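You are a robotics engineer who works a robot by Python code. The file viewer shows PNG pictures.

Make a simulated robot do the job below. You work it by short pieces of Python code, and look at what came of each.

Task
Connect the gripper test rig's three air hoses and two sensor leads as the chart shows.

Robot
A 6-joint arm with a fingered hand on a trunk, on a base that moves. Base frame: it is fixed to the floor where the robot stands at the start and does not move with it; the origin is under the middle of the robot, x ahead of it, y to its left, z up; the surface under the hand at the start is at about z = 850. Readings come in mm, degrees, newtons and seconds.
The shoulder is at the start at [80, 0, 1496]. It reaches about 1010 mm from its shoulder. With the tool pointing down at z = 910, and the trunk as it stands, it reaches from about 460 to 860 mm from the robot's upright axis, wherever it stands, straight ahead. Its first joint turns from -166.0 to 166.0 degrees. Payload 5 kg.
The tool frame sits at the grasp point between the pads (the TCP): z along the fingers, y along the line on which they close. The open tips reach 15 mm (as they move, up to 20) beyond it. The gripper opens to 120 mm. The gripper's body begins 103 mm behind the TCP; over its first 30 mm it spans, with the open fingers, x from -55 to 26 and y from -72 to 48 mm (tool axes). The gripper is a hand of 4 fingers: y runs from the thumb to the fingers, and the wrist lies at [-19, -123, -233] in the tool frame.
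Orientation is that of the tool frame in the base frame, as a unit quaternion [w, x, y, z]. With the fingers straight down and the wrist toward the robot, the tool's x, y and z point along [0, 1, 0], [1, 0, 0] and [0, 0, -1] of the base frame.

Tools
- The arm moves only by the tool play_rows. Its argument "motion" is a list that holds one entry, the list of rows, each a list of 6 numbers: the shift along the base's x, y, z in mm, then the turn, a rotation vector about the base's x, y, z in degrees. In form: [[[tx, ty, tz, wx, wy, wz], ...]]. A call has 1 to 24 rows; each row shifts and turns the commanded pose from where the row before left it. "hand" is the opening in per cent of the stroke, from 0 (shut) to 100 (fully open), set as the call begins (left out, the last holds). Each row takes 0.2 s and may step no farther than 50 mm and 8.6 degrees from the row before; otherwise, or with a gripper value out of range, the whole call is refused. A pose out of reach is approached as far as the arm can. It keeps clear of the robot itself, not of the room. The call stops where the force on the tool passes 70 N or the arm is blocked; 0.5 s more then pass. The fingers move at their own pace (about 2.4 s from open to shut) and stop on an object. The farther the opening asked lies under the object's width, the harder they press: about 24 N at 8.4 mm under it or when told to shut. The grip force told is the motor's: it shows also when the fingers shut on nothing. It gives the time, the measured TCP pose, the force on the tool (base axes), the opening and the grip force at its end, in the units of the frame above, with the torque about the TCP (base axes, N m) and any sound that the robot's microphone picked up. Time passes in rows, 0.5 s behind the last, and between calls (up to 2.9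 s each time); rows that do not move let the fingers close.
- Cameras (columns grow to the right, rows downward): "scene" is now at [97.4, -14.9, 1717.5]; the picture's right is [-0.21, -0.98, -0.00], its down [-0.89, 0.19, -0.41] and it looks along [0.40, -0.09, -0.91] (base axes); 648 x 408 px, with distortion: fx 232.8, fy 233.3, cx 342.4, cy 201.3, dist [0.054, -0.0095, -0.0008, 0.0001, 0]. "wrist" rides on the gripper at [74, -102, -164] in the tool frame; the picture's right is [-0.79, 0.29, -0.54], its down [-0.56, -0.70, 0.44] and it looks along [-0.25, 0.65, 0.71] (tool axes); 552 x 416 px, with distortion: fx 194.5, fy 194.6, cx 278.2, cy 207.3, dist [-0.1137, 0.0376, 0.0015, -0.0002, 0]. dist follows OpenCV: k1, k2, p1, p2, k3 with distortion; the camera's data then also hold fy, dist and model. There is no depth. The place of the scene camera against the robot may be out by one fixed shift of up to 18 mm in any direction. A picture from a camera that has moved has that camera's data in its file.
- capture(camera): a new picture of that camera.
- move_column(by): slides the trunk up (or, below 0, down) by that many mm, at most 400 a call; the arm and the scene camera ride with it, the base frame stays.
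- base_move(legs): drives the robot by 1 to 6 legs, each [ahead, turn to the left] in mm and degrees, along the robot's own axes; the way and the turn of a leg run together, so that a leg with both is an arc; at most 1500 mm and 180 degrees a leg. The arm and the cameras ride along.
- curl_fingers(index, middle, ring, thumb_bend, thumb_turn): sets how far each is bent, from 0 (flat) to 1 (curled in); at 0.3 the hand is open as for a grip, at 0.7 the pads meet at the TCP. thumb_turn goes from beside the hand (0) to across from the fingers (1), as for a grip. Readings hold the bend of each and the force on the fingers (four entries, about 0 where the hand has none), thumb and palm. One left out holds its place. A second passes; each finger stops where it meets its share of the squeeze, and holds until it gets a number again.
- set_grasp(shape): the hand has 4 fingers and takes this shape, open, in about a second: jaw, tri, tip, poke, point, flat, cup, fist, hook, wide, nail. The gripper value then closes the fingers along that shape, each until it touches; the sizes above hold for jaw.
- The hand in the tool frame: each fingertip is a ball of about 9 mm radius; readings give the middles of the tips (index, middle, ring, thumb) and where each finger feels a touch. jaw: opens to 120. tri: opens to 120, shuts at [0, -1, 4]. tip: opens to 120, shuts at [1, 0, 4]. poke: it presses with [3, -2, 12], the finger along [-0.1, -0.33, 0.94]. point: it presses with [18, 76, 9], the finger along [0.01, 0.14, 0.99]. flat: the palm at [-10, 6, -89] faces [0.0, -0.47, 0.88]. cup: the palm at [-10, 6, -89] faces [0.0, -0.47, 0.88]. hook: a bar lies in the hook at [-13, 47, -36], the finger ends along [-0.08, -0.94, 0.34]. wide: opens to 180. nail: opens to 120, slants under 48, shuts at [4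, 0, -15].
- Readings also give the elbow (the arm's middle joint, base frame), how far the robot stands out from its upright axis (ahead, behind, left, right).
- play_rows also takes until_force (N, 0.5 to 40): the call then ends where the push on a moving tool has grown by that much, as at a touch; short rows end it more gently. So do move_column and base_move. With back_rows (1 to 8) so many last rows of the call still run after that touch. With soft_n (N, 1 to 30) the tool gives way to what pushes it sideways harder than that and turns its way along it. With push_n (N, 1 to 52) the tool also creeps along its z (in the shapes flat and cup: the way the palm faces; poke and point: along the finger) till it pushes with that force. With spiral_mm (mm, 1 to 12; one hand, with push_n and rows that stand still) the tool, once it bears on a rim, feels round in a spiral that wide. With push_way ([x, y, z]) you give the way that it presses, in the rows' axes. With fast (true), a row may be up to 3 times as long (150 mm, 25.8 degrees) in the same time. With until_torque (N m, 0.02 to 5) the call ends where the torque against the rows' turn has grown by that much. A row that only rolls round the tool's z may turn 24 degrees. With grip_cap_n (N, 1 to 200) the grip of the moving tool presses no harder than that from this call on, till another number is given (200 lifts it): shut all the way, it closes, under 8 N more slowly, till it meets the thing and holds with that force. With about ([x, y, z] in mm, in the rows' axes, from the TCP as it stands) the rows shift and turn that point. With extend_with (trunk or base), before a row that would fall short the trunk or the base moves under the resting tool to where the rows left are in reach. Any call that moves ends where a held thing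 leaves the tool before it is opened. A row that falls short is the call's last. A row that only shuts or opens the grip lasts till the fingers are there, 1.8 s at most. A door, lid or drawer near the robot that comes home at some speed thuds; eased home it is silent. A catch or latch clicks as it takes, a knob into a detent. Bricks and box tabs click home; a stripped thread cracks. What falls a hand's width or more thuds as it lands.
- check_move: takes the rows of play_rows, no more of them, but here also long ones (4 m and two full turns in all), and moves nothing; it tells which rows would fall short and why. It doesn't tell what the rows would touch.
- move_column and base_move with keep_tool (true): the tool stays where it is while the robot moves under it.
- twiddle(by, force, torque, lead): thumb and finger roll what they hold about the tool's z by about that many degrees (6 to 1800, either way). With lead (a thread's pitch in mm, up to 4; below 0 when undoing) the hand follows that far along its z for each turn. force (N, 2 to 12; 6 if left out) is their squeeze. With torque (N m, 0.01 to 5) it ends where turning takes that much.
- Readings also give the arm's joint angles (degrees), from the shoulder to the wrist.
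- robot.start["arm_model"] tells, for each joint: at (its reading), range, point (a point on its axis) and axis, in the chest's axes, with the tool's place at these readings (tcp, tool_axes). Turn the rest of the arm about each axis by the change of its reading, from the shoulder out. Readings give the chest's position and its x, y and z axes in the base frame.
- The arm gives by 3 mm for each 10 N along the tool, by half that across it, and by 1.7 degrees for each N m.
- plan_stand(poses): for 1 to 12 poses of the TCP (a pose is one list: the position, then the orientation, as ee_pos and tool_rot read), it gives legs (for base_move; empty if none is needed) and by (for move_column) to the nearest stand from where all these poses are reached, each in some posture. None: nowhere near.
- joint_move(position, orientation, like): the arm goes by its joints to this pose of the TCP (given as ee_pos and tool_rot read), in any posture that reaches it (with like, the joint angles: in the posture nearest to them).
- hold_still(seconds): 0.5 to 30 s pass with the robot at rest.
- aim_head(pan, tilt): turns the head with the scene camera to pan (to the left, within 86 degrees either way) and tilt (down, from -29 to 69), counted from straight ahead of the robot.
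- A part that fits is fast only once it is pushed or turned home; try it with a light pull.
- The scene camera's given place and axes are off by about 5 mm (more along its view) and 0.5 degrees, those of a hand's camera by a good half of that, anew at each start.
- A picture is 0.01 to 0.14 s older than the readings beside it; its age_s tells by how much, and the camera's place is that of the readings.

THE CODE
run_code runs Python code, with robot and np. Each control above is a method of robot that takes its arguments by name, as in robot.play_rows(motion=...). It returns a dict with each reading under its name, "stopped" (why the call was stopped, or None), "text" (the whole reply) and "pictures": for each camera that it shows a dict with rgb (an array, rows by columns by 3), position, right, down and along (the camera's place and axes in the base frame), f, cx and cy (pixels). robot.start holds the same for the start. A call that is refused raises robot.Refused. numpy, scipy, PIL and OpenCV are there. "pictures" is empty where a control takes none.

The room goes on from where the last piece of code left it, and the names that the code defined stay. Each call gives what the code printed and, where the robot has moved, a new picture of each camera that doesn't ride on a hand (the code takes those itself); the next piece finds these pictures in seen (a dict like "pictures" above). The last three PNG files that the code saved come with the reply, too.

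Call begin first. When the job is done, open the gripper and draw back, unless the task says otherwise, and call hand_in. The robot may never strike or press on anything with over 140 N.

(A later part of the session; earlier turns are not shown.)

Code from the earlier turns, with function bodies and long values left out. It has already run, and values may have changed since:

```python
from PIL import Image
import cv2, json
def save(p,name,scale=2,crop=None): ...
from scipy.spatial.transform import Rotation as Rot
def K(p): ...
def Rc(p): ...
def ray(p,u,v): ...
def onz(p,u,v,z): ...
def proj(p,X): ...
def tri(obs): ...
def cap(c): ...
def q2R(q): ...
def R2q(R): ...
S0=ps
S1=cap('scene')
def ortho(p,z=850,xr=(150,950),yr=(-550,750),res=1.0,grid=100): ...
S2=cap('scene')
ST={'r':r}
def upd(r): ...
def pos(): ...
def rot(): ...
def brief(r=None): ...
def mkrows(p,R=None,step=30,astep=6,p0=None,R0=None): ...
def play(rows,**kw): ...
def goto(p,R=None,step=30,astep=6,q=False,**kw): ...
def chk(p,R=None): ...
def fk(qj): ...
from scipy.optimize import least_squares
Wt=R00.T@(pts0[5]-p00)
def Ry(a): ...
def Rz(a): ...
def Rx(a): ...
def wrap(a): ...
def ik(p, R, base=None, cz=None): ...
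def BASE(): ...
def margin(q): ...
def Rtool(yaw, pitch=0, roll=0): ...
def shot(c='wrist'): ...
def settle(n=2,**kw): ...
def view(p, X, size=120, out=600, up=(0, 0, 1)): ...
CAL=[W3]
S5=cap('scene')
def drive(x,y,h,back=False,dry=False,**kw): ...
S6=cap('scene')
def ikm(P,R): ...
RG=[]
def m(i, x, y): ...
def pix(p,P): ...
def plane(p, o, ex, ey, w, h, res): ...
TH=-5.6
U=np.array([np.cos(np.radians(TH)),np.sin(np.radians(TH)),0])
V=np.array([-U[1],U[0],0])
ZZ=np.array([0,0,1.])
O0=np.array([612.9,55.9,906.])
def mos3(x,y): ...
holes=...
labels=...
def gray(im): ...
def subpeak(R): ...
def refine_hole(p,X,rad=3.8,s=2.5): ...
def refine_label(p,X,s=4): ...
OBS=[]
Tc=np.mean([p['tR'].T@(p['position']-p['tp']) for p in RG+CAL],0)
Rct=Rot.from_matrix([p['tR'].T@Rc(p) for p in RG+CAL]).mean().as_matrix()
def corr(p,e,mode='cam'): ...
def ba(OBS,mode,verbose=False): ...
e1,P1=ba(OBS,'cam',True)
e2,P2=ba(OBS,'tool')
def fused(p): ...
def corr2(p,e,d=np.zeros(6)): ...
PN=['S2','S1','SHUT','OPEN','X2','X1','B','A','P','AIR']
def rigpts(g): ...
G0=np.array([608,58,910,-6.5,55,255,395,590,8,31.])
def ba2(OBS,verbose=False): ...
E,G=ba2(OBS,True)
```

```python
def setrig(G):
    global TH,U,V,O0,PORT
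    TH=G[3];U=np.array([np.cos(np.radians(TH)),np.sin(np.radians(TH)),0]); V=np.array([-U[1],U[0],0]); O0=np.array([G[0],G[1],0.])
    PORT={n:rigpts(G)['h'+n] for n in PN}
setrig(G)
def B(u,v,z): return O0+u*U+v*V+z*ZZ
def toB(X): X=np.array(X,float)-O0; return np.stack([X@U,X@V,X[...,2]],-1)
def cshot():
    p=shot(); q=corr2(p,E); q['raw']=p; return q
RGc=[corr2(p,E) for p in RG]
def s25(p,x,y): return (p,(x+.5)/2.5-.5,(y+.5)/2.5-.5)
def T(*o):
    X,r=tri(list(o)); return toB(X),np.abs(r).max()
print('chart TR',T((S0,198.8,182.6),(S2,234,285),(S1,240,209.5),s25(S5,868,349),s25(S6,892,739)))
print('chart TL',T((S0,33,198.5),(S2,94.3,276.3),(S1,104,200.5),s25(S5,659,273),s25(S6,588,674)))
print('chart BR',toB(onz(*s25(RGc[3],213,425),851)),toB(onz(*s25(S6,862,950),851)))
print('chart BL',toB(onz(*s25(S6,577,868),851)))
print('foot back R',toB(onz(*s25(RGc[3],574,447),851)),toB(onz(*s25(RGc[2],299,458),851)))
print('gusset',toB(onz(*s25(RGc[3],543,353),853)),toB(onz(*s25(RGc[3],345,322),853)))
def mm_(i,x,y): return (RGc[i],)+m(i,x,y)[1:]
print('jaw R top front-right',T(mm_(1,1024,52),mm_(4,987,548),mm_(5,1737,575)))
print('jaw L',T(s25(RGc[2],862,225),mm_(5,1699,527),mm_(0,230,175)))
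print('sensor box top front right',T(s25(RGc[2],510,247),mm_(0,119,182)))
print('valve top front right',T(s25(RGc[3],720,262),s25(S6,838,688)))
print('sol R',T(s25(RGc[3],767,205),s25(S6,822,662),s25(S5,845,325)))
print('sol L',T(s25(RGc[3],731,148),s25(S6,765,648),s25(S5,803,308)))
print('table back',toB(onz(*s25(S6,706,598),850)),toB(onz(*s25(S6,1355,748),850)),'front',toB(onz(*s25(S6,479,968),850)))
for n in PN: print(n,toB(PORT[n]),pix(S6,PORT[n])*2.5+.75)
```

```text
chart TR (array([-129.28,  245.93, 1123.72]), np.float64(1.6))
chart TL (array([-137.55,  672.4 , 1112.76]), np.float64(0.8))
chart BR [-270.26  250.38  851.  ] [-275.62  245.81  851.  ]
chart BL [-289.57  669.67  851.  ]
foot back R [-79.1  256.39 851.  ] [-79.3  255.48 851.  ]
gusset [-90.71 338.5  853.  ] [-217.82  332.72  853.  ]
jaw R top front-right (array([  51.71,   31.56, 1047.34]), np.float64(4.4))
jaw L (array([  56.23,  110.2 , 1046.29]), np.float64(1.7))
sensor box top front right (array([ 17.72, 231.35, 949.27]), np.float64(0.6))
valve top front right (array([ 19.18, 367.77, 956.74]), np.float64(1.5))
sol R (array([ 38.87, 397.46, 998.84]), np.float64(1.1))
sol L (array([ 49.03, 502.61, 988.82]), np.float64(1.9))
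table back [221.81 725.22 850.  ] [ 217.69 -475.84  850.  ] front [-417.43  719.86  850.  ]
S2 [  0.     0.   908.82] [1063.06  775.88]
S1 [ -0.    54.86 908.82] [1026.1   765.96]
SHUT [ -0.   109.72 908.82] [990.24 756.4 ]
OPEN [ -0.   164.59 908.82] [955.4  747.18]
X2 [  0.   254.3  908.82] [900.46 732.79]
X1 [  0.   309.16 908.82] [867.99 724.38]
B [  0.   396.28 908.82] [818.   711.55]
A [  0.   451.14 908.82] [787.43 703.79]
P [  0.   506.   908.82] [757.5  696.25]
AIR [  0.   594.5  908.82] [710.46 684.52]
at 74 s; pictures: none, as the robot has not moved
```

```python
def fkw(q):
    p,R,pts=fk(q); b=BASE(); Rb=Rz(b[2]); o=np.array([b[0],b[1],ST['r']['chest position'][2]])
    return Rb@p+o,Rb@R,pts@Rb.T+o
goto([560,0,1150],Rtool(90),q=True)
upd(robot.set_grasp(shape='tip')); settle(hand=14)
print(ST['r']['joint angles'])
cam=np.array(S6['position'])
for q in [[45,-10,0,125,0,-10,90],[45,-10,0,125,0,-10,-90],[45,-20,0,135,0,-10,-90],[45,-20,0,140,0,10,-90],[45,-20,0,140,0,10,90]]:
    p,R,pts=fkw(q); d=(cam-p)/np.linalg.norm(cam-p); print(q,p,toB(p),R.T@d,np.linalg.norm(cam-p),'elbow',pts[3])
```

```text
[34.8, 21.4, 0.0, 110.3, 23.9, -101.1, -30.3]
[45, -10, 0, 125, 0, -10, 90] [ 454.46 -107.34 1337.57] [-133.73 -182.66 1337.57] [ 0.84 -0.34 -0.42] 705.2308758915228 elbow [  65.64  312.33 1142.83]
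[45, -10, 0, 125, 0, -10, -90] [ 395.   -167.71 1299.93] [-185.77 -249.54 1299.93] [-0.85 -0.21 -0.49] 744.243090708804 elbow [  65.64  312.33 1142.83]
[45, -20, 0, 135, 0, -10, -90] [ 351.14 -112.77 1311.76] [-235.72 -200.07 1311.76] [-0.88 -0.17 -0.45] 687.0498049075071 elbow [  21.78  367.27 1154.65]
[45, -20, 0, 140, 0, 10, -90] [ 316.69  -69.62 1443.36] [-274.95 -161.22 1443.36] [-0.98  0.05 -0.21] 556.6754142457239 elbow [  21.78  367.27 1154.65]
[45, -20, 0, 140, 0, 10, 90] [ 366.82    2.44 1473.2 ] [-233.53  -83.82 1473.2 ] [ 0.99 -0.1  -0.1 ] 510.12797346382865 elbow [  21.78  367.27 1154.65]
at 80 s; pictures: scene
```

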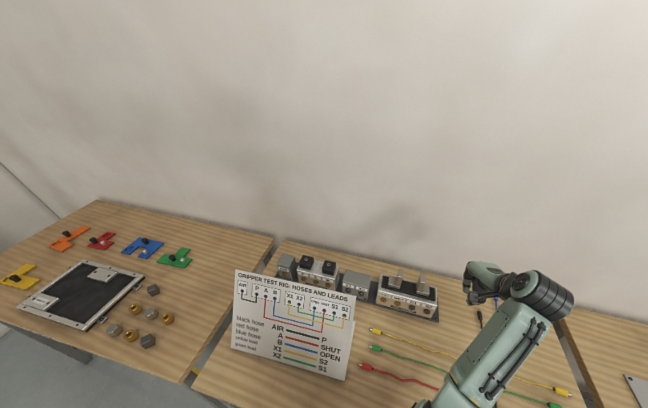

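```python
def jpath(qt,q0=None):
    q0=np.array(ST['r']['joint angles'] if q0 is None else q0,float); qt=np.array(qt,float)
    n=int(max(2,np.ceil(np.abs(qt-q0).max()/2)))
    while True:
        ps=[fkw(q0+(qt-q0)*t) for t in np.linspace(0,1,n+1)]
        rows=[list(map(float,np.r_[b[0]-a[0],np.degrees(Rot.from_matrix(b[1]@a[1].T).as_rotvec())])) for a,b in zip(ps[:-1],ps[1:])]
        A=np.array(rows); mx=max(np.linalg.norm(A[:,:3],axis=1).max()/35,np.linalg.norm(A[:,3:],axis=1).max()/6.5)
        n2=int(np.ceil(n*mx))
        if mx<=1 and n2>=n-1: break
        n=max(n2,2) if mx<=1 else max(n2,n+1)
    return rows,np.array([p[0] for p in ps])
qv=[45,-5,0,142,0,-15,90]
rows,pp=jpath(qv); print(len(rows),toB(pp)[::3])
p,R,_=fkw(qv); d=(cam-p); print(R.T@d)
play(rows); settle(); brief(); print(ST['r']['joint angles'])
upd(robot.aim_head(pan=-42,tilt=35)); H1=cap('scene'); Hp=(pos(),rot())
def toolview(p,tp,tR,x=0,res=0.4,c=(0,-40,-110),w=800,h=800):
    im=plane(p,tp+tR@np.array([x,c[1],c[2]]),tR[:,1],tR[:,2],w,h,res).copy()
    for g in range(-300,300,20):
        cx_=int((g-c[1])/res+w/2); cy_=int((g-c[2])/res+h/2)
        ov=im.copy();cv2.line(ov,(cx_,0),(cx_,h),(0,255,255),1);cv2.line(ov,(0,cy_),(w,cy_),(0,255,255),1);im=cv2.addWeighted(im,.75,ov,.25,0)
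        cv2.putText(im,str(g),(cx_+1,12),0,.4,(255,0,0),1);cv2.putText(im,str(g),(1,cy_-2),0,.4,(255,0,0),1)
    return im
Image.fromarray(toolview(H1,*Hp,res=.35,w=1000,h=1000,c=(0,-50,-130))).save('a.png')
```

```text
26 [[ -43.11  -63.36 1149.99]
 [ -28.03  -82.99 1165.27]
 [ -17.98 -104.98 1190.33]
 [ -15.2  -127.3  1225.07]
 [ -21.53 -147.38 1268.55]
 [ -38.08 -162.35 1318.98]
 [ -65.08 -169.53 1373.81]
 [-101.74 -166.79 1430.02]
 [-146.46 -152.85 1484.39]]
[ 491.31 -148.26 -179.42]
t 86.8 pos [415.5, -59.4, 1519.6] q [0.216, 0.536, 0.051, 0.815] F [-0.7, -0.5, -0.4] T [0.01, 0.01, -0.03] w 17.8 gf 0.0 ff [0.1, 0.0, 0.0, 0.1, 0.1, 0.1] stop None
    ['mean force: [-0.11, 0.48, 0.16]', "joints allow a turn about the tool's z of: [10.0, -10.0]"]
[45.5, -4.4, 0.0, 141.7, 2.9, -15.5, 87.8]
at 88 s; pictures: scene, a.png
```

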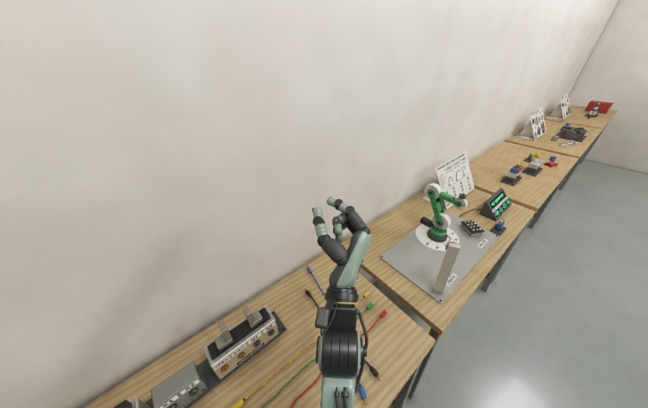

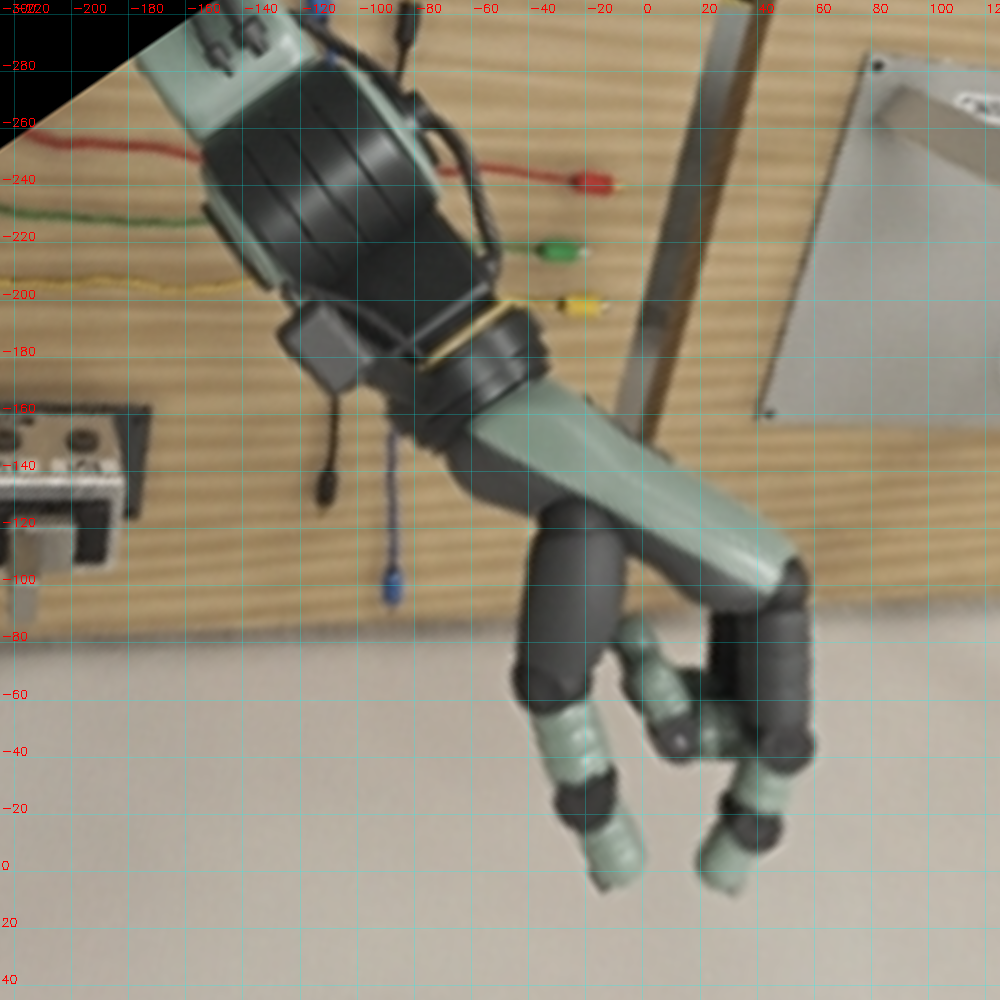

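```python
HS=np.array([[0,-18,3,9],[2,-29,-19,11],[4,-35,-40,12],[5,-41,-60,14],[7,-35,-85,17],[8,-28,-110,18],[1,18,4,9],[3,30,-9,10],[6,41,-37,11],[8,40,-62,11],[10,38,-90,13],
 [-14,35,-40,11],[-36,35,-45,11],[-14,5,-40,10],[-36,5,-48,10],[-38,35,-90,14],[-45,0,-110,15],[-45,-40,-140,15],[10,-40,-140,18],[10,0,-110,15],
 [-19,-75,-170,34],[-19,-99,-201,40],[-19,-123,-233,50],[74,-102,-164,26],[40,-95,-175,15]],float)
def robot_spheres(p,R,q,base,cz):
    S=np.c_[HS[:,:3]@R.T+p,HS[:,3]]
    pts=fk(q)[2]@Rz(base[2]).T+[base[0],base[1],cz]
    W=pts[5];F=pts[4];El=pts[3];Sh=pts[1]
    a=[np.r_[W+(F-W)*t,42] for t in np.linspace(.15,1,8)]+[np.r_[F+(El-F)*t,55] for t in (.5,1)]+[np.r_[El+(Sh-El)*t,60] for t in (.25,.5)]
    return np.vstack([S,a])
def dbox(P,lo,hi):
    d=np.maximum(np.array(lo)-P,P-np.array(hi)); return np.linalg.norm(np.maximum(d,0),axis=1)+np.minimum(d.max(1),0)
def dpoly(P,poly,v0,v1):
    Q=P[:,[0,2]]; poly=np.array(poly,float); ds=[];ins=np.ones(len(Q),bool)
    for a,b in zip(poly,np.roll(poly,-1,0)):
        e=b-a;t=np.clip((Q-a)@e/(e@e),0,1); ds.append(np.linalg.norm(Q-a-t[:,None]*e,axis=1)); ins&=(e[0]*(Q[:,1]-a[1])-e[1]*(Q[:,0]-a[0]))>0
    d2=np.min(ds,0)*np.where(ins,-1,1); dv=np.maximum(v0-P[:,1],P[:,1]-v1)
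    return np.hypot(np.maximum(d2,0),np.maximum(dv,0))+np.minimum(np.maximum(d2,dv),0)
def envd(S):
    P=toB(S[:,:3]); r=S[:,3]
    D={'chart':dpoly(P,[(-285,850),(-270,850),(-128,1118),(-135,1123)],246,675),
       'gusset':dpoly(P,[(-270,850),(-88,850),(-130,1100)],332,590),
       'rig':np.min([dbox(P,(8,-30,850),(85,625,958)),dbox(P,(18,375,850),(80,530,1002)),dbox(P,(18,-20,850),(75,185,990)),dbox(P,(30,25,850),(62,140,1050))],0),
       'wall':230-P[:,0],'table':np.where(P[:,0]>-430,P[:,2]-849,999),
       'neigh':np.min([dbox(P,(-430,-1400,850),(230,-520,1200)),dbox(P,(-430,745,850),(230,1800,920))],0)}
    return {k:(round(float((d-r).min()),0),int(np.argmin(d-r))) for k,d in D.items()}
def assess(p,R,base=None,cz=None):
    base=BASE() if base is None else base; cz=ST['r']['chest position'][2] if cz is None else cz
    s=ik(p,R,base,cz)
    if not s: return None
    q=s[0]; return q,margin(q),envd(robot_spheres(np.array(p,float),R,q,base,cz))
def Bb(u,v,h=0): X=B(u,v,0); return (X[0],X[1],TH+h)
print(Rtool(0,0,20)@Wt)
for roll in (0,10,20,28):
  for bu,bv in [(-540,250),(-600,250),(-700,450),(-740,550)]:
    o=[]
    for n in ['AIR','A','X1']:
        a=assess(PORT[n]-U*38+ZZ*4,Rtool(TH,0,roll),Bb(bu,bv),1555)
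        o.append(None if a is None else (int(a[1]),int(a[0][3]),a[2]['chart'],a[2]['gusset'][0]))
    print(roll,bu,bv,o)
```

```text
[-19.48  35.76 260.98]
0 -540 250 [(12, 31, (11.0, 27), 19.0), (3, 69, (-18.0, 27), 4.0), (7, 85, (-25.0, 27), -2.0)]
0 -600 250 [None, (9, 55, (-10.0, 27), 13.0), (11, 74, (-20.0, 27), 3.0)]
0 -700 450 [(24, 26, (10.0, 26), 19.0), (23, 51, (-7.0, 26), 13.0), (30, 56, (-10.0, 26), 11.0)]
0 -740 550 [(21, 23, (14.0, 26), 19.0), (33, 39, (-2.0, 26), 18.0), (31, 33, (2.0, 26), 22.0)]
10 -540 250 [(10, 52, (9.0, 27), 18.0), (5, 78, (-9.0, 27), 14.0), (9, 91, (-13.0, 27), 11.0)]
10 -600 250 [(21, 31, (23.0, 27), 18.0), (10, 66, (-2.0, 27), 18.0), (12, 80, (-8.0, 27), 15.0)]
10 -700 450 [(23, 44, (12.0, 26), 18.0), (23, 58, (4.0, 26), 18.0), (29, 59, (4.0, 26), 25.0)]
10 -740 550 [(29, 39, (13.0, 26), 18.0), (32, 45, (10.0, 26), 18.0), (32, 34, (16.0, 26), 25.0)]
20 -540 250 [(12, 65, (7.0, 28), 17.0), (8, 85, (-4.0, 27), 17.0), (11, 95, (-6.0, 27), 18.0)]
20 -600 250 [(19, 50, (17.0, 27), 17.0), (13, 73, (2.0, 27), 17.0), (14, 84, (-2.0, 27), 22.0)]
20 -700 450 [(23, 53, (15.0, 27), 17.0), (23, 62, (11.0, 27), 17.0), (29, 59, (12.0, 27), 34.0)]
20 -740 550 [(29, 46, (18.0, 26), 17.0), (32, 47, (18.0, 26), 17.0), (27, 29, (28.0, 26), 36.0)]
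28 -540 250 [(15, 72, (5.0, 28), 16.0), (12, 89, (-3.0, 27), 16.0), (13, 96, (-4.0, 27), 30.0)]
28 -600 250 [(20, 58, (13.0, 27), 16.0), (15, 78, (2.0, 27), 16.0), (15, 86, (-0.0, 27), 32.0)]
28 -700 450 [(24, 57, (15.0, 27), 16.0), (24, 62, (12.0, 27), 16.0), (28, 57, (15.0, 27), 38.0)]
28 -740 550 [(29, 48, (19.0, 26), 16.0), (33, 45, (21.0, 26), 16.0), None]
at 88 s; pictures: none, as the robot has not moved
```

```python
def pathcheck(p,R,p0=None,R0=None,n=12,base=None,cz=None):
    p0=pos() if p0 is None else np.array(p0,float); R0=rot() if R0 is None else R0
    w=Rot.from_matrix(R@R0.T).as_rotvec(); worst={};mg=999;qp=None;jump=0
    for t in np.linspace(0,1,n+1):
        a=assess(p0+(np.array(p)-p0)*t,Rot.from_rotvec(w*t).as_matrix()@R0,base,cz)
        if a is None: return ('unreachable',round(float(t),2))
        mg=min(mg,a[1])
        if qp is not None: jump=max(jump,np.abs(a[0]-qp).max())
        qp=a[0]
        for k,v in a[2].items():
            if k not in worst or v[0]<worst[k][0]: worst[k]=v
    return int(mg),int(jump),np.round(qp).astype(int).tolist(),{k:v for k,v in worst.items() if v[0]<60}
rows,pp=jpath([34.8,21.4,0,110.3,23.9,-101.1,-30.3]); play(rows); settle(); brief()
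vp=[(B(-100,60,1080),Rtool(125)),(B(-40,120,1060),Rtool(150,0,15)),(B(-60,130,980),Rtool(170,0,10))]
p0,R0=pos(),rot()
for p,R in vp: print(pathcheck(p,R,p0,R0)); p0,R0=p,R
```

```text
t 94.7 pos [556.6, 1.0, 1147.8] q [0.001, 0.706, 0.708, 0.0] F [-1.0, -0.6, 0.3] T [0.01, 0.0, 0.0] w 17.8 gf 0.0 ff [0.1, 0.0, 0.0, 0.0, 0.1, 0.0] stop None
    ['mean force: [0.03, 0.23, 0.15]', "joints allow a turn about the tool's z of: [100.0, -40.0]"]
(9, 2, [29, 11, 0, 113, 36, -106, -55], {})
(3, 1, [12, 23, 0, 95, 23, -112, -69], {'rig': (38.0, 12)})
(3, 2, [14, 20, 0, 85, 28, -108, -92], {'rig': (27.0, 12)})
at 95 s; pictures: scene
```

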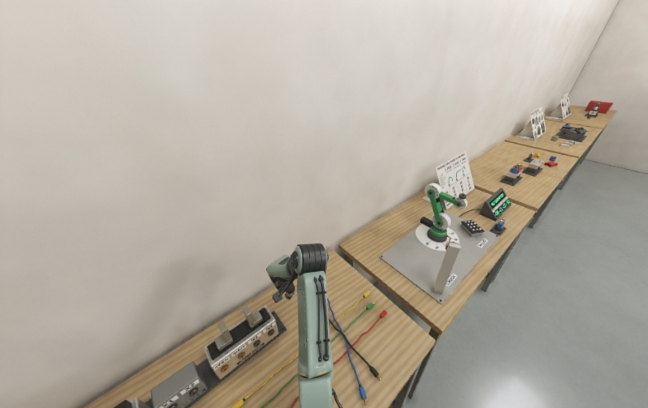

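```python
CV=[]
for p,R in vp:
    goto(p,R,q=True); settle(); print(pos()-p,ST['r']['ft_force'],ST['r']['stopped']); CV.append(cshot())
for p,n in zip(CV,'abc'): save(p,n+'.png',2.5)
```

```text
[ 1.43 -0.26  2.7 ] [0.2, 0.7, 0.2] None
[-1.34 -0.08 -1.3 ] [0.1, -0.1, -0.9] None
[-0.54  1.97 -0.1 ] [0.0, -0.1, -0.1] None
at 101 s; pictures: scene, a.png, b.png, c.png
```

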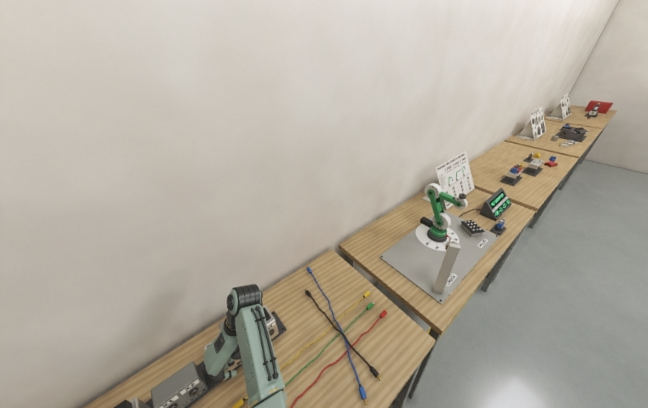

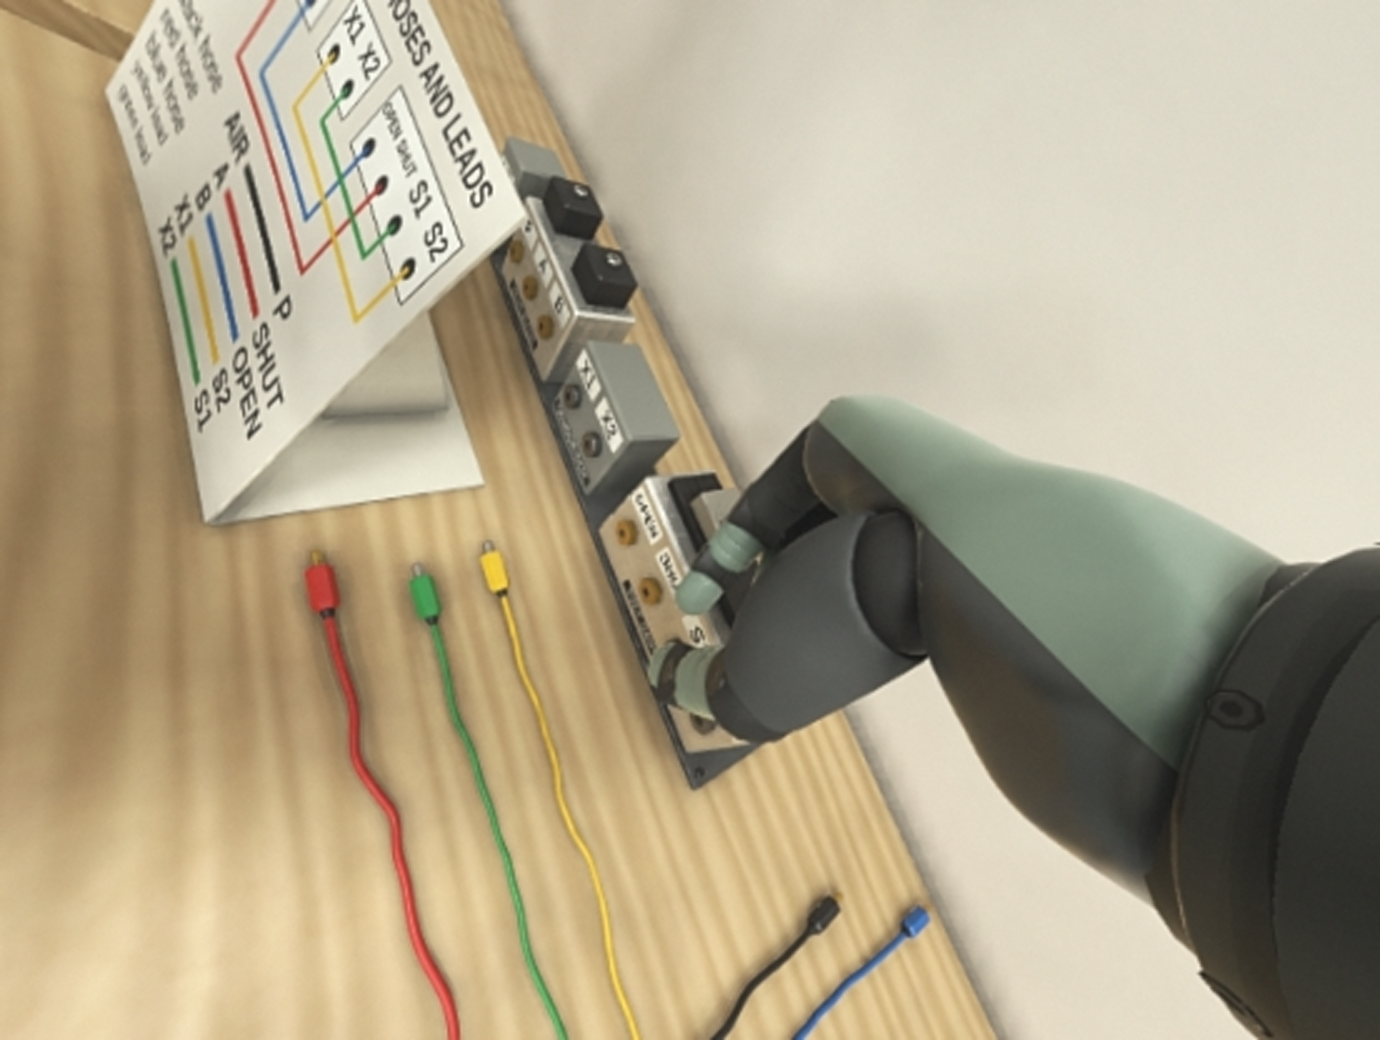

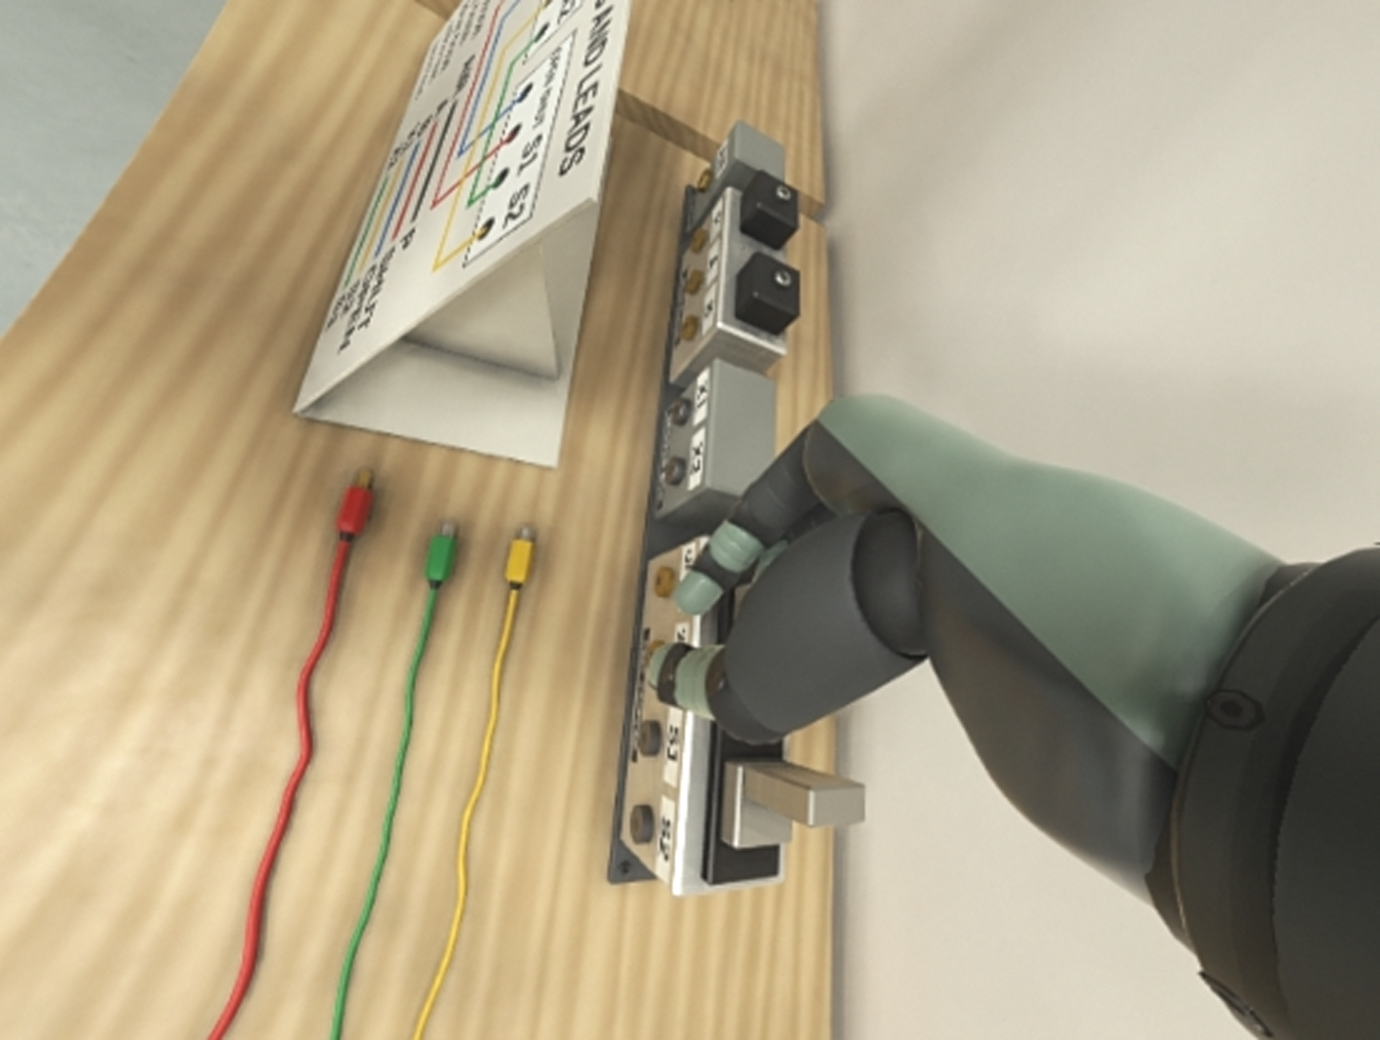

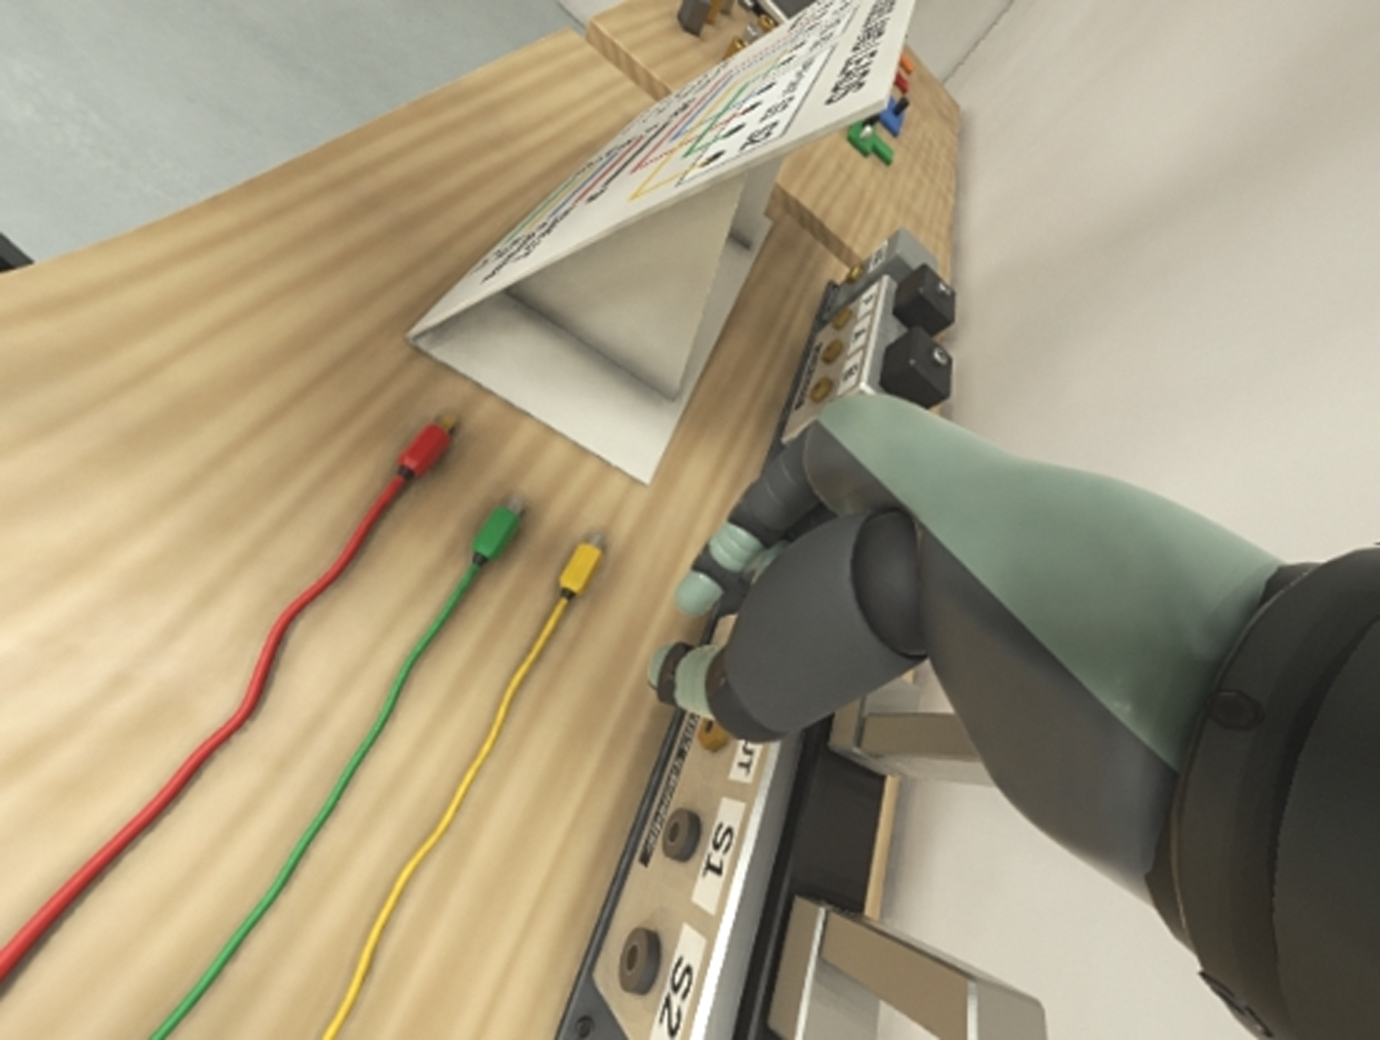

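```python
print('TR',T(s25(CV[0],526,217),s25(CV[1],599,202),s25(CV[2],888,108)))
print('rib foot',T(s25(CV[0],447,410),s25(CV[1],558,378),s25(CV[2],677,398),s25(RGc[3],543,353)))
print('rib2 foot',toB(onz(*s25(CV[2],752,250),854)))
def onv(p,u,v,vv):
    d=ray(p,u,v);o=p['position'];t=(vv-toB(o)[1])/(d@V);return o+d*t
def onu(p,u,v,uu):
    d=ray(p,u,v);o=p['position'];t=(uu-toB(o)[0])/(d@U);return o+d*t
print('rib up',toB(onv(*s25(CV[1],541,245),337)),toB(onv(*s25(CV[2],743,177),337)))
print('foot',T(s25(CV[0],484,485),s25(CV[1],556,466),s25(CV[2],648,484)), T(s25(CV[0],203,522),s25(CV[1],293,411),s25(CV[2],407,339)))
print('sol screw R',T(s25(CV[0],614,260),s25(CV[1],784,277),s25(CV[2],941,356)),'L',T(s25(CV[0],580,190),s25(CV[1],783,191),s25(CV[2],944,289)))
print('sol R front top right',T(s25(CV[0],606,278),s25(CV[1],768,297)))
print('valve top fr',T(s25(CV[0],574,310),s25(CV[1],718,325)))
print('jaw top',T(s25(CV[1],809,826),mm_(4,957,520)),T(s25(CV[1],864,821),mm_(4,987,548)))
ims=[plane(p,B(0,290,909),-V,-ZZ,1800,270,0.4) for p in CV]
Image.fromarray(np.vstack(ims)).save('a.png')
```

```text
TR (array([-118.74,  255.54, 1112.97]), np.float64(1.4))
rib foot (array([-92.72, 336.49, 857.12]), np.float64(1.2))
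rib2 foot [-96.97 593.93 854.  ]
rib up [-133.86  337.    997.65] [-144.41  337.   1029.9 ]
foot (array([-79.94, 255.88, 853.73]), np.float64(0.4)) (array([-272.17,  252.99,  848.76]), np.float64(0.6))
sol screw R (array([  42.52,  398.18, 1001.33]), np.float64(0.4)) L (array([ 45.31, 504.58, 997.47]), np.float64(0.3))
sol R front top right (array([ 40.99, 393.47, 981.96]), np.float64(0.4))
valve top fr (array([  8.39, 367.81, 959.34]), np.float64(1.1))
jaw top (array([  27.07,   49.2 , 1055.3 ]), np.float64(17.6)) (array([  67.81,   27.96, 1041.95]), np.float64(5.3))
at 101 s; pictures: a.png
```

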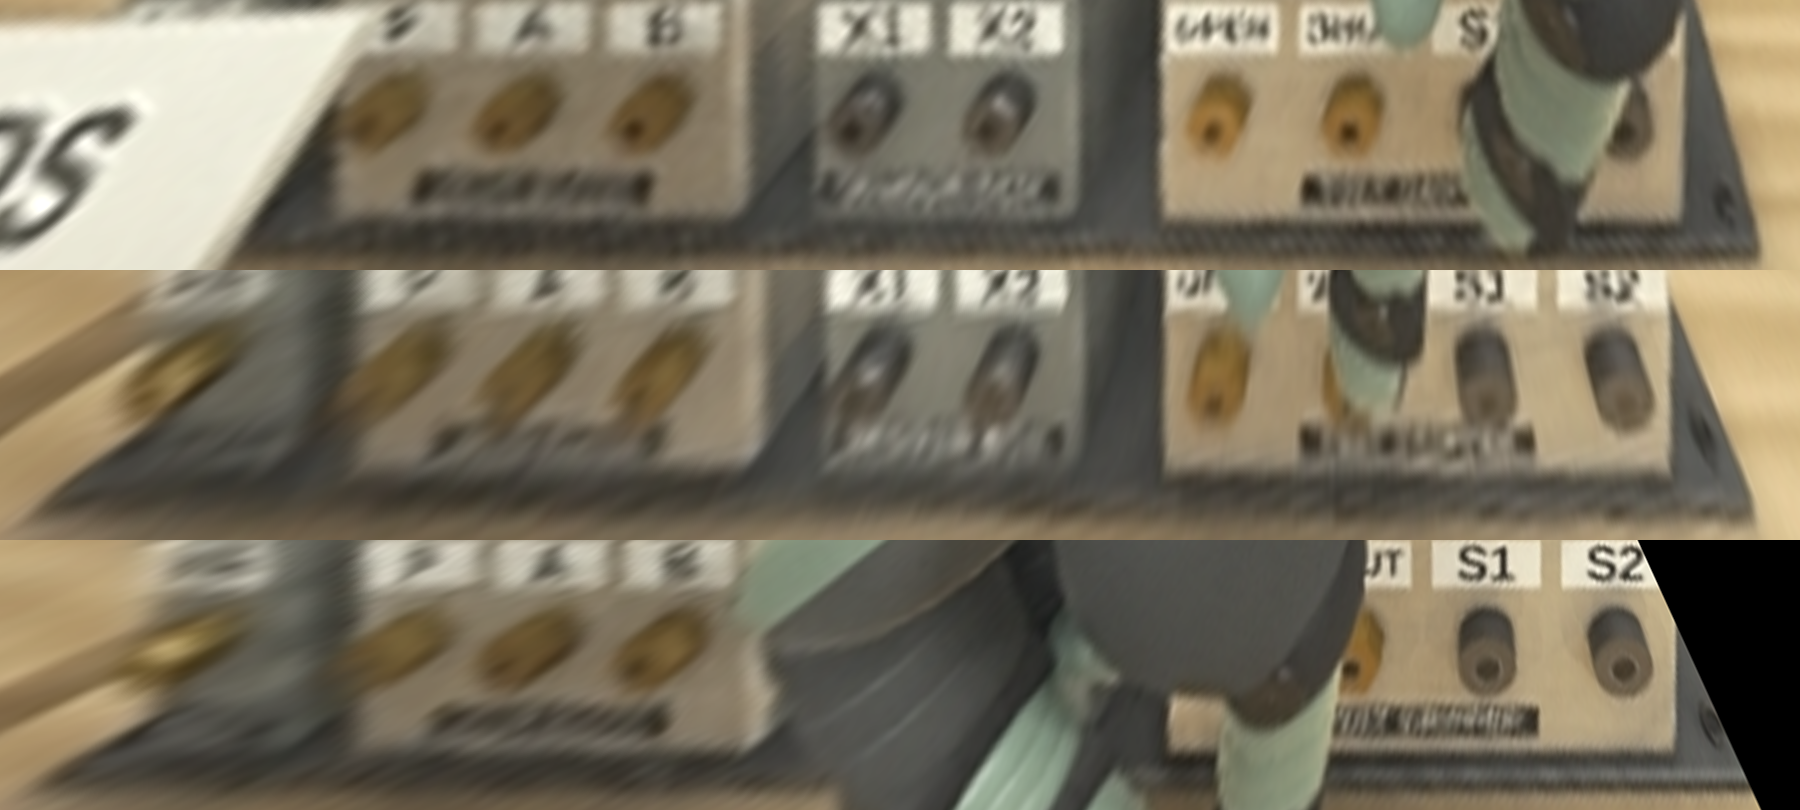

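```python
def mos4(x,y):
    i=int(y//270); return i,B(0,290,909)-(x-899.5)*.4*V-(y-270*i-134.5)*.4*ZZ
new=[('hB',633,131,1),('hA',502,130,.8),('hP',369,130,.7),('hX1',851,133,1),('hX2',988,133,1),('hOPEN',1211,133,1),('hSHUT',1349,133,1),
('hB',634,667,.8),('hA',503,668,.7),('hS1',1487,668,1),('hS2',1623,668,1),('hSHUT',1351,668,.7),('hAIR',148,667,.3),('hOPEN',1213,403,.7),('hAIR',148,395,.3),
('lB',665,27,.5),('lA',532,27,.5),('lX1',873,29,.5),('lX2',1006,29,.5),('lOPEN',1222,28,.5),('lS1',1487,565,.5),('lB',678,563,.5),('lA',548,563,.5),('lP',418,563,.5),('lAIR',217,563,.4),
('hS1',1489,402,.5),('hS2',1626,402,.5)]
for n,x,y,w in new:
    i,X=mos4(x,y); OBS.append((n,CV[i]['raw'],pix(CV[i],X),w))
E,G=ba2(OBS); setrig(G)
def envd(S):
    P=toB(S[:,:3]); r=S[:,3]
    D={'chart':dpoly(P,[(-278,850),(-268,850),(-116,1112),(-121,1115)],253,682),
       'gusset':np.minimum(dpoly(P,[(-270,850),(-90,850),(-152,1055)],332,342),dpoly(P,[(-270,850),(-90,850),(-152,1055)],588,600)),
       'rig':np.min([dbox(P,(8,-30,850),(85,625,960)),dbox(P,(20,375,850),(80,530,1000)),dbox(P,(18,-20,850),(75,185,990)),dbox(P,(28,20,850),(68,145,1050))],0),
       'wall':230-P[:,0],'table':np.where(P[:,0]>-430,P[:,2]-849,999),
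       'neigh':np.min([dbox(P,(-430,-1400,850),(230,-560,1200)),dbox(P,(-430,745,850),(230,1800,920))],0)}
    return {k:(round(float((d-r).min()),0),int(np.argmin(d-r))) for k,d in D.items()}
Xb=np.array([658,-165,857.])
for cz in (1400,1450,1500):
    print(cz,assess(Xb+[0,0,45],Rtool(-7),None,cz),assess(Xb+[0,0,7],Rtool(-7),None,cz))
print(toB(np.r_[BASE()[:2],0]))
```

```text
rms 0.12002379612451085 
e [ 0.38 -2.56  0.29 -0.07  0.01 -0.  ] sd [1.13 1.06 1.74 0.11 0.1  0.13] 
g [608.7   58.47 909.97  -6.77  54.92 254.7  397.14 595.14   7.87  30.86] sd [0.6  0.57 2.18 0.18 0.17 0.75 1.26 2.45 0.14 0.16]
{'blk': array([ 235.52, -111.66,  857.69]), 'blu': array([233.91, -29.17, 857.41])}
1400 (array([ 23.57,  44.62,   0.  ,  51.46, -34.06, -81.44,  67.79]), np.float64(33.56473965429976), {'chart': (191.0, 33), 'gusset': (265.0, 34), 'rig': (79.0, 27), 'wall': (54.0, 23), 'table': (40.0, 6), 'neigh': (292.0, 8)}) (array([ 23.57,  45.23,   0.  ,  43.89, -34.86, -75.7 ,  71.81]), np.float64(39.30084109847279), {'chart': (191.0, 33), 'gusset': (266.0, 34), 'rig': (63.0, 26), 'wall': (54.0, 23), 'table': (2.0, 6), 'neigh': (292.0, 8)})
1450 (array([ 23.57,  45.73,   0.  ,  40.89, -35.25, -73.65,  73.3 ]), np.float64(38.89413048516306), {'chart': (200.0, 33), 'gusset': (283.0, 33), 'rig': (87.0, 26), 'wall': (54.0, 23), 'table': (40.0, 6), 'neigh': (292.0, 8)}) (array([ 23.57,  49.4 ,   0.  ,  26.99, -37.53, -65.41,  79.77]), np.float64(24.989558030734372), {'chart': (204.0, 33), 'gusset': (290.0, 33), 'rig': (70.0, 26), 'wall': (54.0, 23), 'table': (2.0, 6), 'neigh': (292.0, 8)})
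1500 None None
[-626.05  164.35    0.  ]
at 101 s; pictures: none, as the robot has not moved
```

```python
def safe(p,R,minc=8,minm=2,**kw):
    c=pathcheck(p,R)
    ok=c[0]!='unreachable' and c[0]>=minm and c[1]<25 and all(v[0]>=(minc if k!='table' else -3) for k,v in c[3].items())
    if not ok: print('REFUSED by my check',c); raise RuntimeError('path')
    r=goto(p,R,q=True,**kw)
    if r['stopped'] or 'out of reach' in r['text']: brief(); raise RuntimeError('stop')
    return c
print(safe(B(-100,0,1060),Rtool(125)))
print(safe(B(-80,-100,1130),Rtool(80)))
upd(robot.move_column(by=-130)); brief()
print(safe(B(20,-200,1000),Rtool(20)))
print(safe(Xb+[-10,0,60],Rtool(-7),hand=30)); settle(); brief()
p=cshot(); save(p,'a.png',2)
def topv(p,X,z=857.5,res=.1,n=800,yaw=0):
    ex=Rz(yaw)@np.array([0,-1.,0]); ey=Rz(yaw)@np.array([-1.,0,0]); o=np.array([X[0],X[1],z])
    im=plane(p,o,ex,ey,n,n,res)
    return im,(lambda x,y:o+(x-(n-1)/2)*res*ex+(y-(n-1)/2)*res*ey)
im,f2=topv(p,Xb); Image.fromarray(im).save('b.png')
```

```text
(7, 2, [36, 14, 0, 105, 37, -105, -63], {'rig': (39.0, 12)})
(9, 3, [39, 17, 0, 113, 21, -98, -27], {})
t 108.1 pos [518.7, -33.5, 1001.3] q [0.001, 0.767, 0.641, 0.0] F [0.2, 0.3, -0.1] T [0.0, 0.0, 0.0] w 17.8 gf 0.1 ff [0.0, 0.1, 0.0, 0.1, 0.0, 0.0] stop None
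(16, 5, [28, 32, 0, 89, -20, -89, 30], {})
(25, 4, [24, 42, 0, 55, -34, -82, 67], {'table': (55.0, 6)})
t 112.6 pos [647.3, -163.1, 917.0] q [0.002, 0.998, -0.059, 0.003] F [0.0, -0.1, -0.2] T [0.02, -0.01, -0.03] w 35.0 gf 0.2 ff [0.1, 0.0, 0.0, 0.1, 0.0, 0.0] stop None
    ['mean force: [0.23, -0.01, -0.16]', "joints allow a turn about the tool's z of: [20.0, -120.0]"]
at 113 s; pictures: scene, a.png, b.png
```

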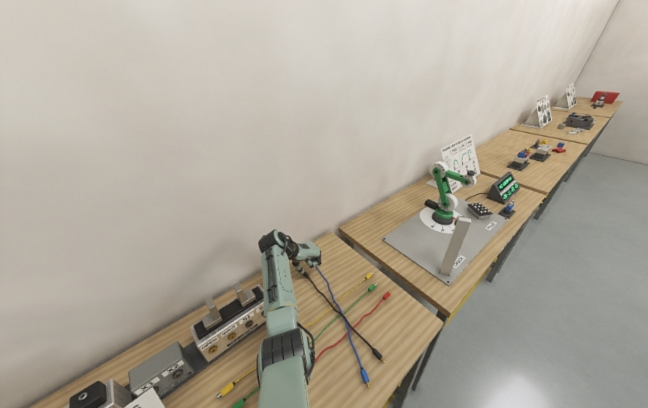

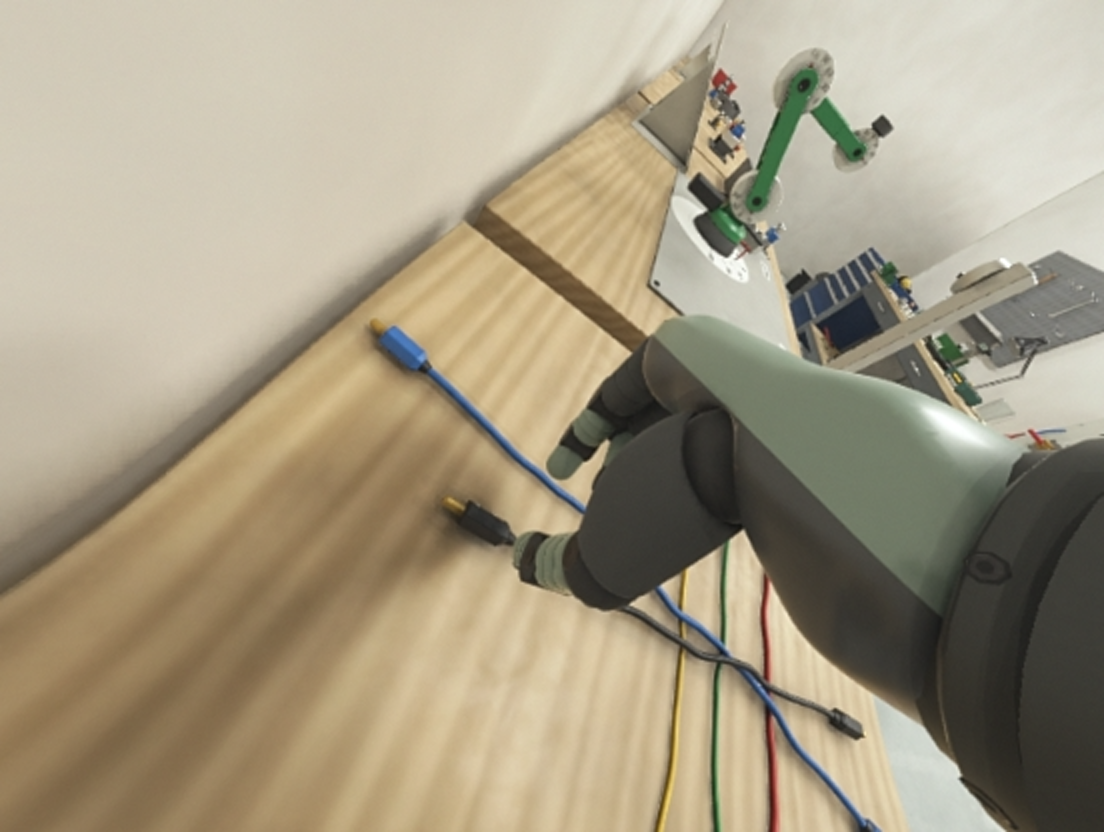

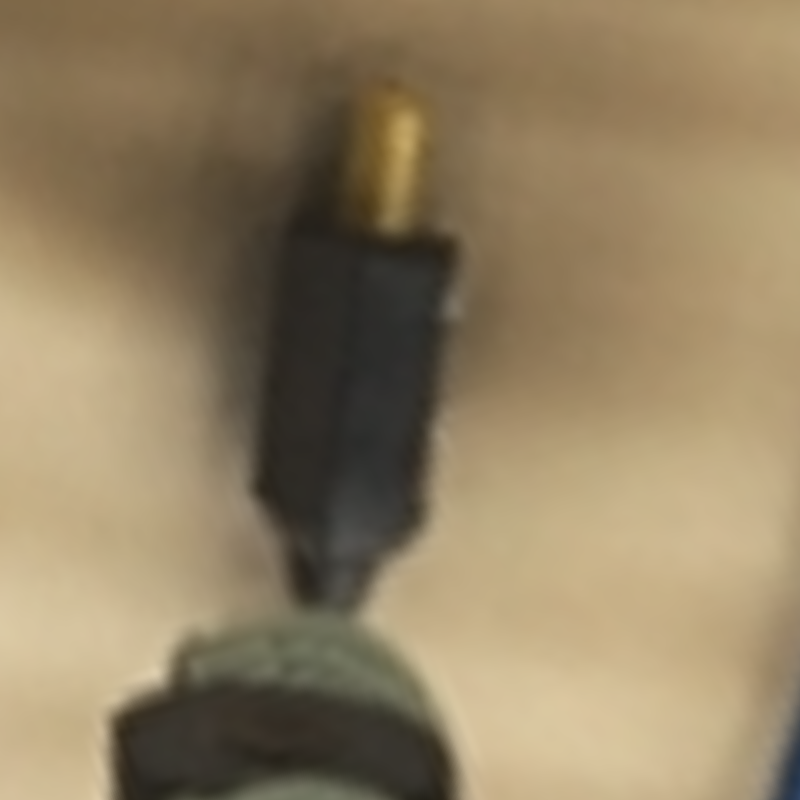

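```python
def cshot():
    p=shot(); q=corr2(p,E); q['raw']=p
    R,o=fused(p); q['tR']=R@Rct.T; q['tp']=o-q['tR']@Tc; q['tips']=np.array(ST['r']['fingertips']); return q
def refit(q):
    R,o=fused(q['raw']); q['tR']=R@Rct.T; q['tp']=o-q['tR']@Tc; return q
refit(p)
tip=f2(390,82); rear=f2(331,590); ax=(tip-rear)/np.linalg.norm(tip-rear); yaw=np.degrees(np.arctan2(ax[1],ax[0])); gp=tip-ax*31
print(gp,yaw,p['tp'],ST['r']['fingertips'])
def move(d=(0,0,0),w=(0,0,0),step=25,astep=6,**kw):
    d=np.array(d,float);w=np.array(w,float)
    n=int(max(1,np.ceil(np.linalg.norm(d)/step),np.ceil(np.linalg.norm(w)/astep)))
    return play([list(map(float,np.r_[d/n,w/n]))]*n,**kw)
def rv(R): return np.degrees(Rot.from_matrix(R).as_rotvec())
Rg=Rtool(yaw); tgt=gp-Rg@np.array([1,0,0]); tgt[2]=872
move(tgt-p['tp'],rv(Rg@p['tR'].T),step=12); brief()
p1=cshot()
move([0,0,-14],step=1.0,until_force=2.5); brief(); print(ST['r']['fingertips'])
p2=cshot()
def hand_view(p,size=90,out=600): return view(p,p['tp']+p['tR']@np.array([10,0,5.]),size,out,up=p['tR'][:,0])
Image.fromarray(np.hstack([hand_view(p1)['rgb'],hand_view(p2)['rgb']])).save('a.png')
```

```text
[ 658.96 -160.47  857.5 ] -6.624750608747619 [ 647.2  -163.62  917.1 ] [[1.3, 25.8, 5.3], [-10.6, -4.5, -55.5], [-33.0, -7.9, -65.2], [0.0, -28.5, 2.5]]
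t 113.9 pos [658.7, -162.1, 871.2] q [0.002, 0.998, -0.058, 0.0] F [0.2, -0.5, -1.0] T [0.01, -0.05, -0.01] w 35.0 gf 0.1 ff [0.0, 0.0, 0.1, 0.1, 0.0, 0.0] stop None
    ["joints allow a turn about the tool's z of: [10.0, -110.0]"]
t 116.0 pos [659.5, -161.0, 865.9] q [0.001, 0.998, -0.058, -0.001] F [0.8, 0.4, 0.5] T [-0.08, -0.02, 0.0] w 35.5 gf 0.0 ff [0.9, 0.0, 0.0, 0.0, 0.0, 0.0] stop stopped in row 8: the force on the tool changed by as much as was asked; the commanded pose now lies on the row's line, as far along as the tool got
    ['touch: [[3.8, 29.0, 16.0], -, -, -]', "joints allow a turn about the tool's z of: [10.0, -110.0]", "stopped in row 8: the force on the tool changed by as much as was asked; the commanded pose now lies on the row's line, as far along as the tool got"]
[[-0.3, 26.5, 4.5], [-10.6, -4.5, -55.5], [-33.0, -7.9, -65.2], [0.0, -28.5, 2.5]]
at 116 s; pictures: scene, a.png
```

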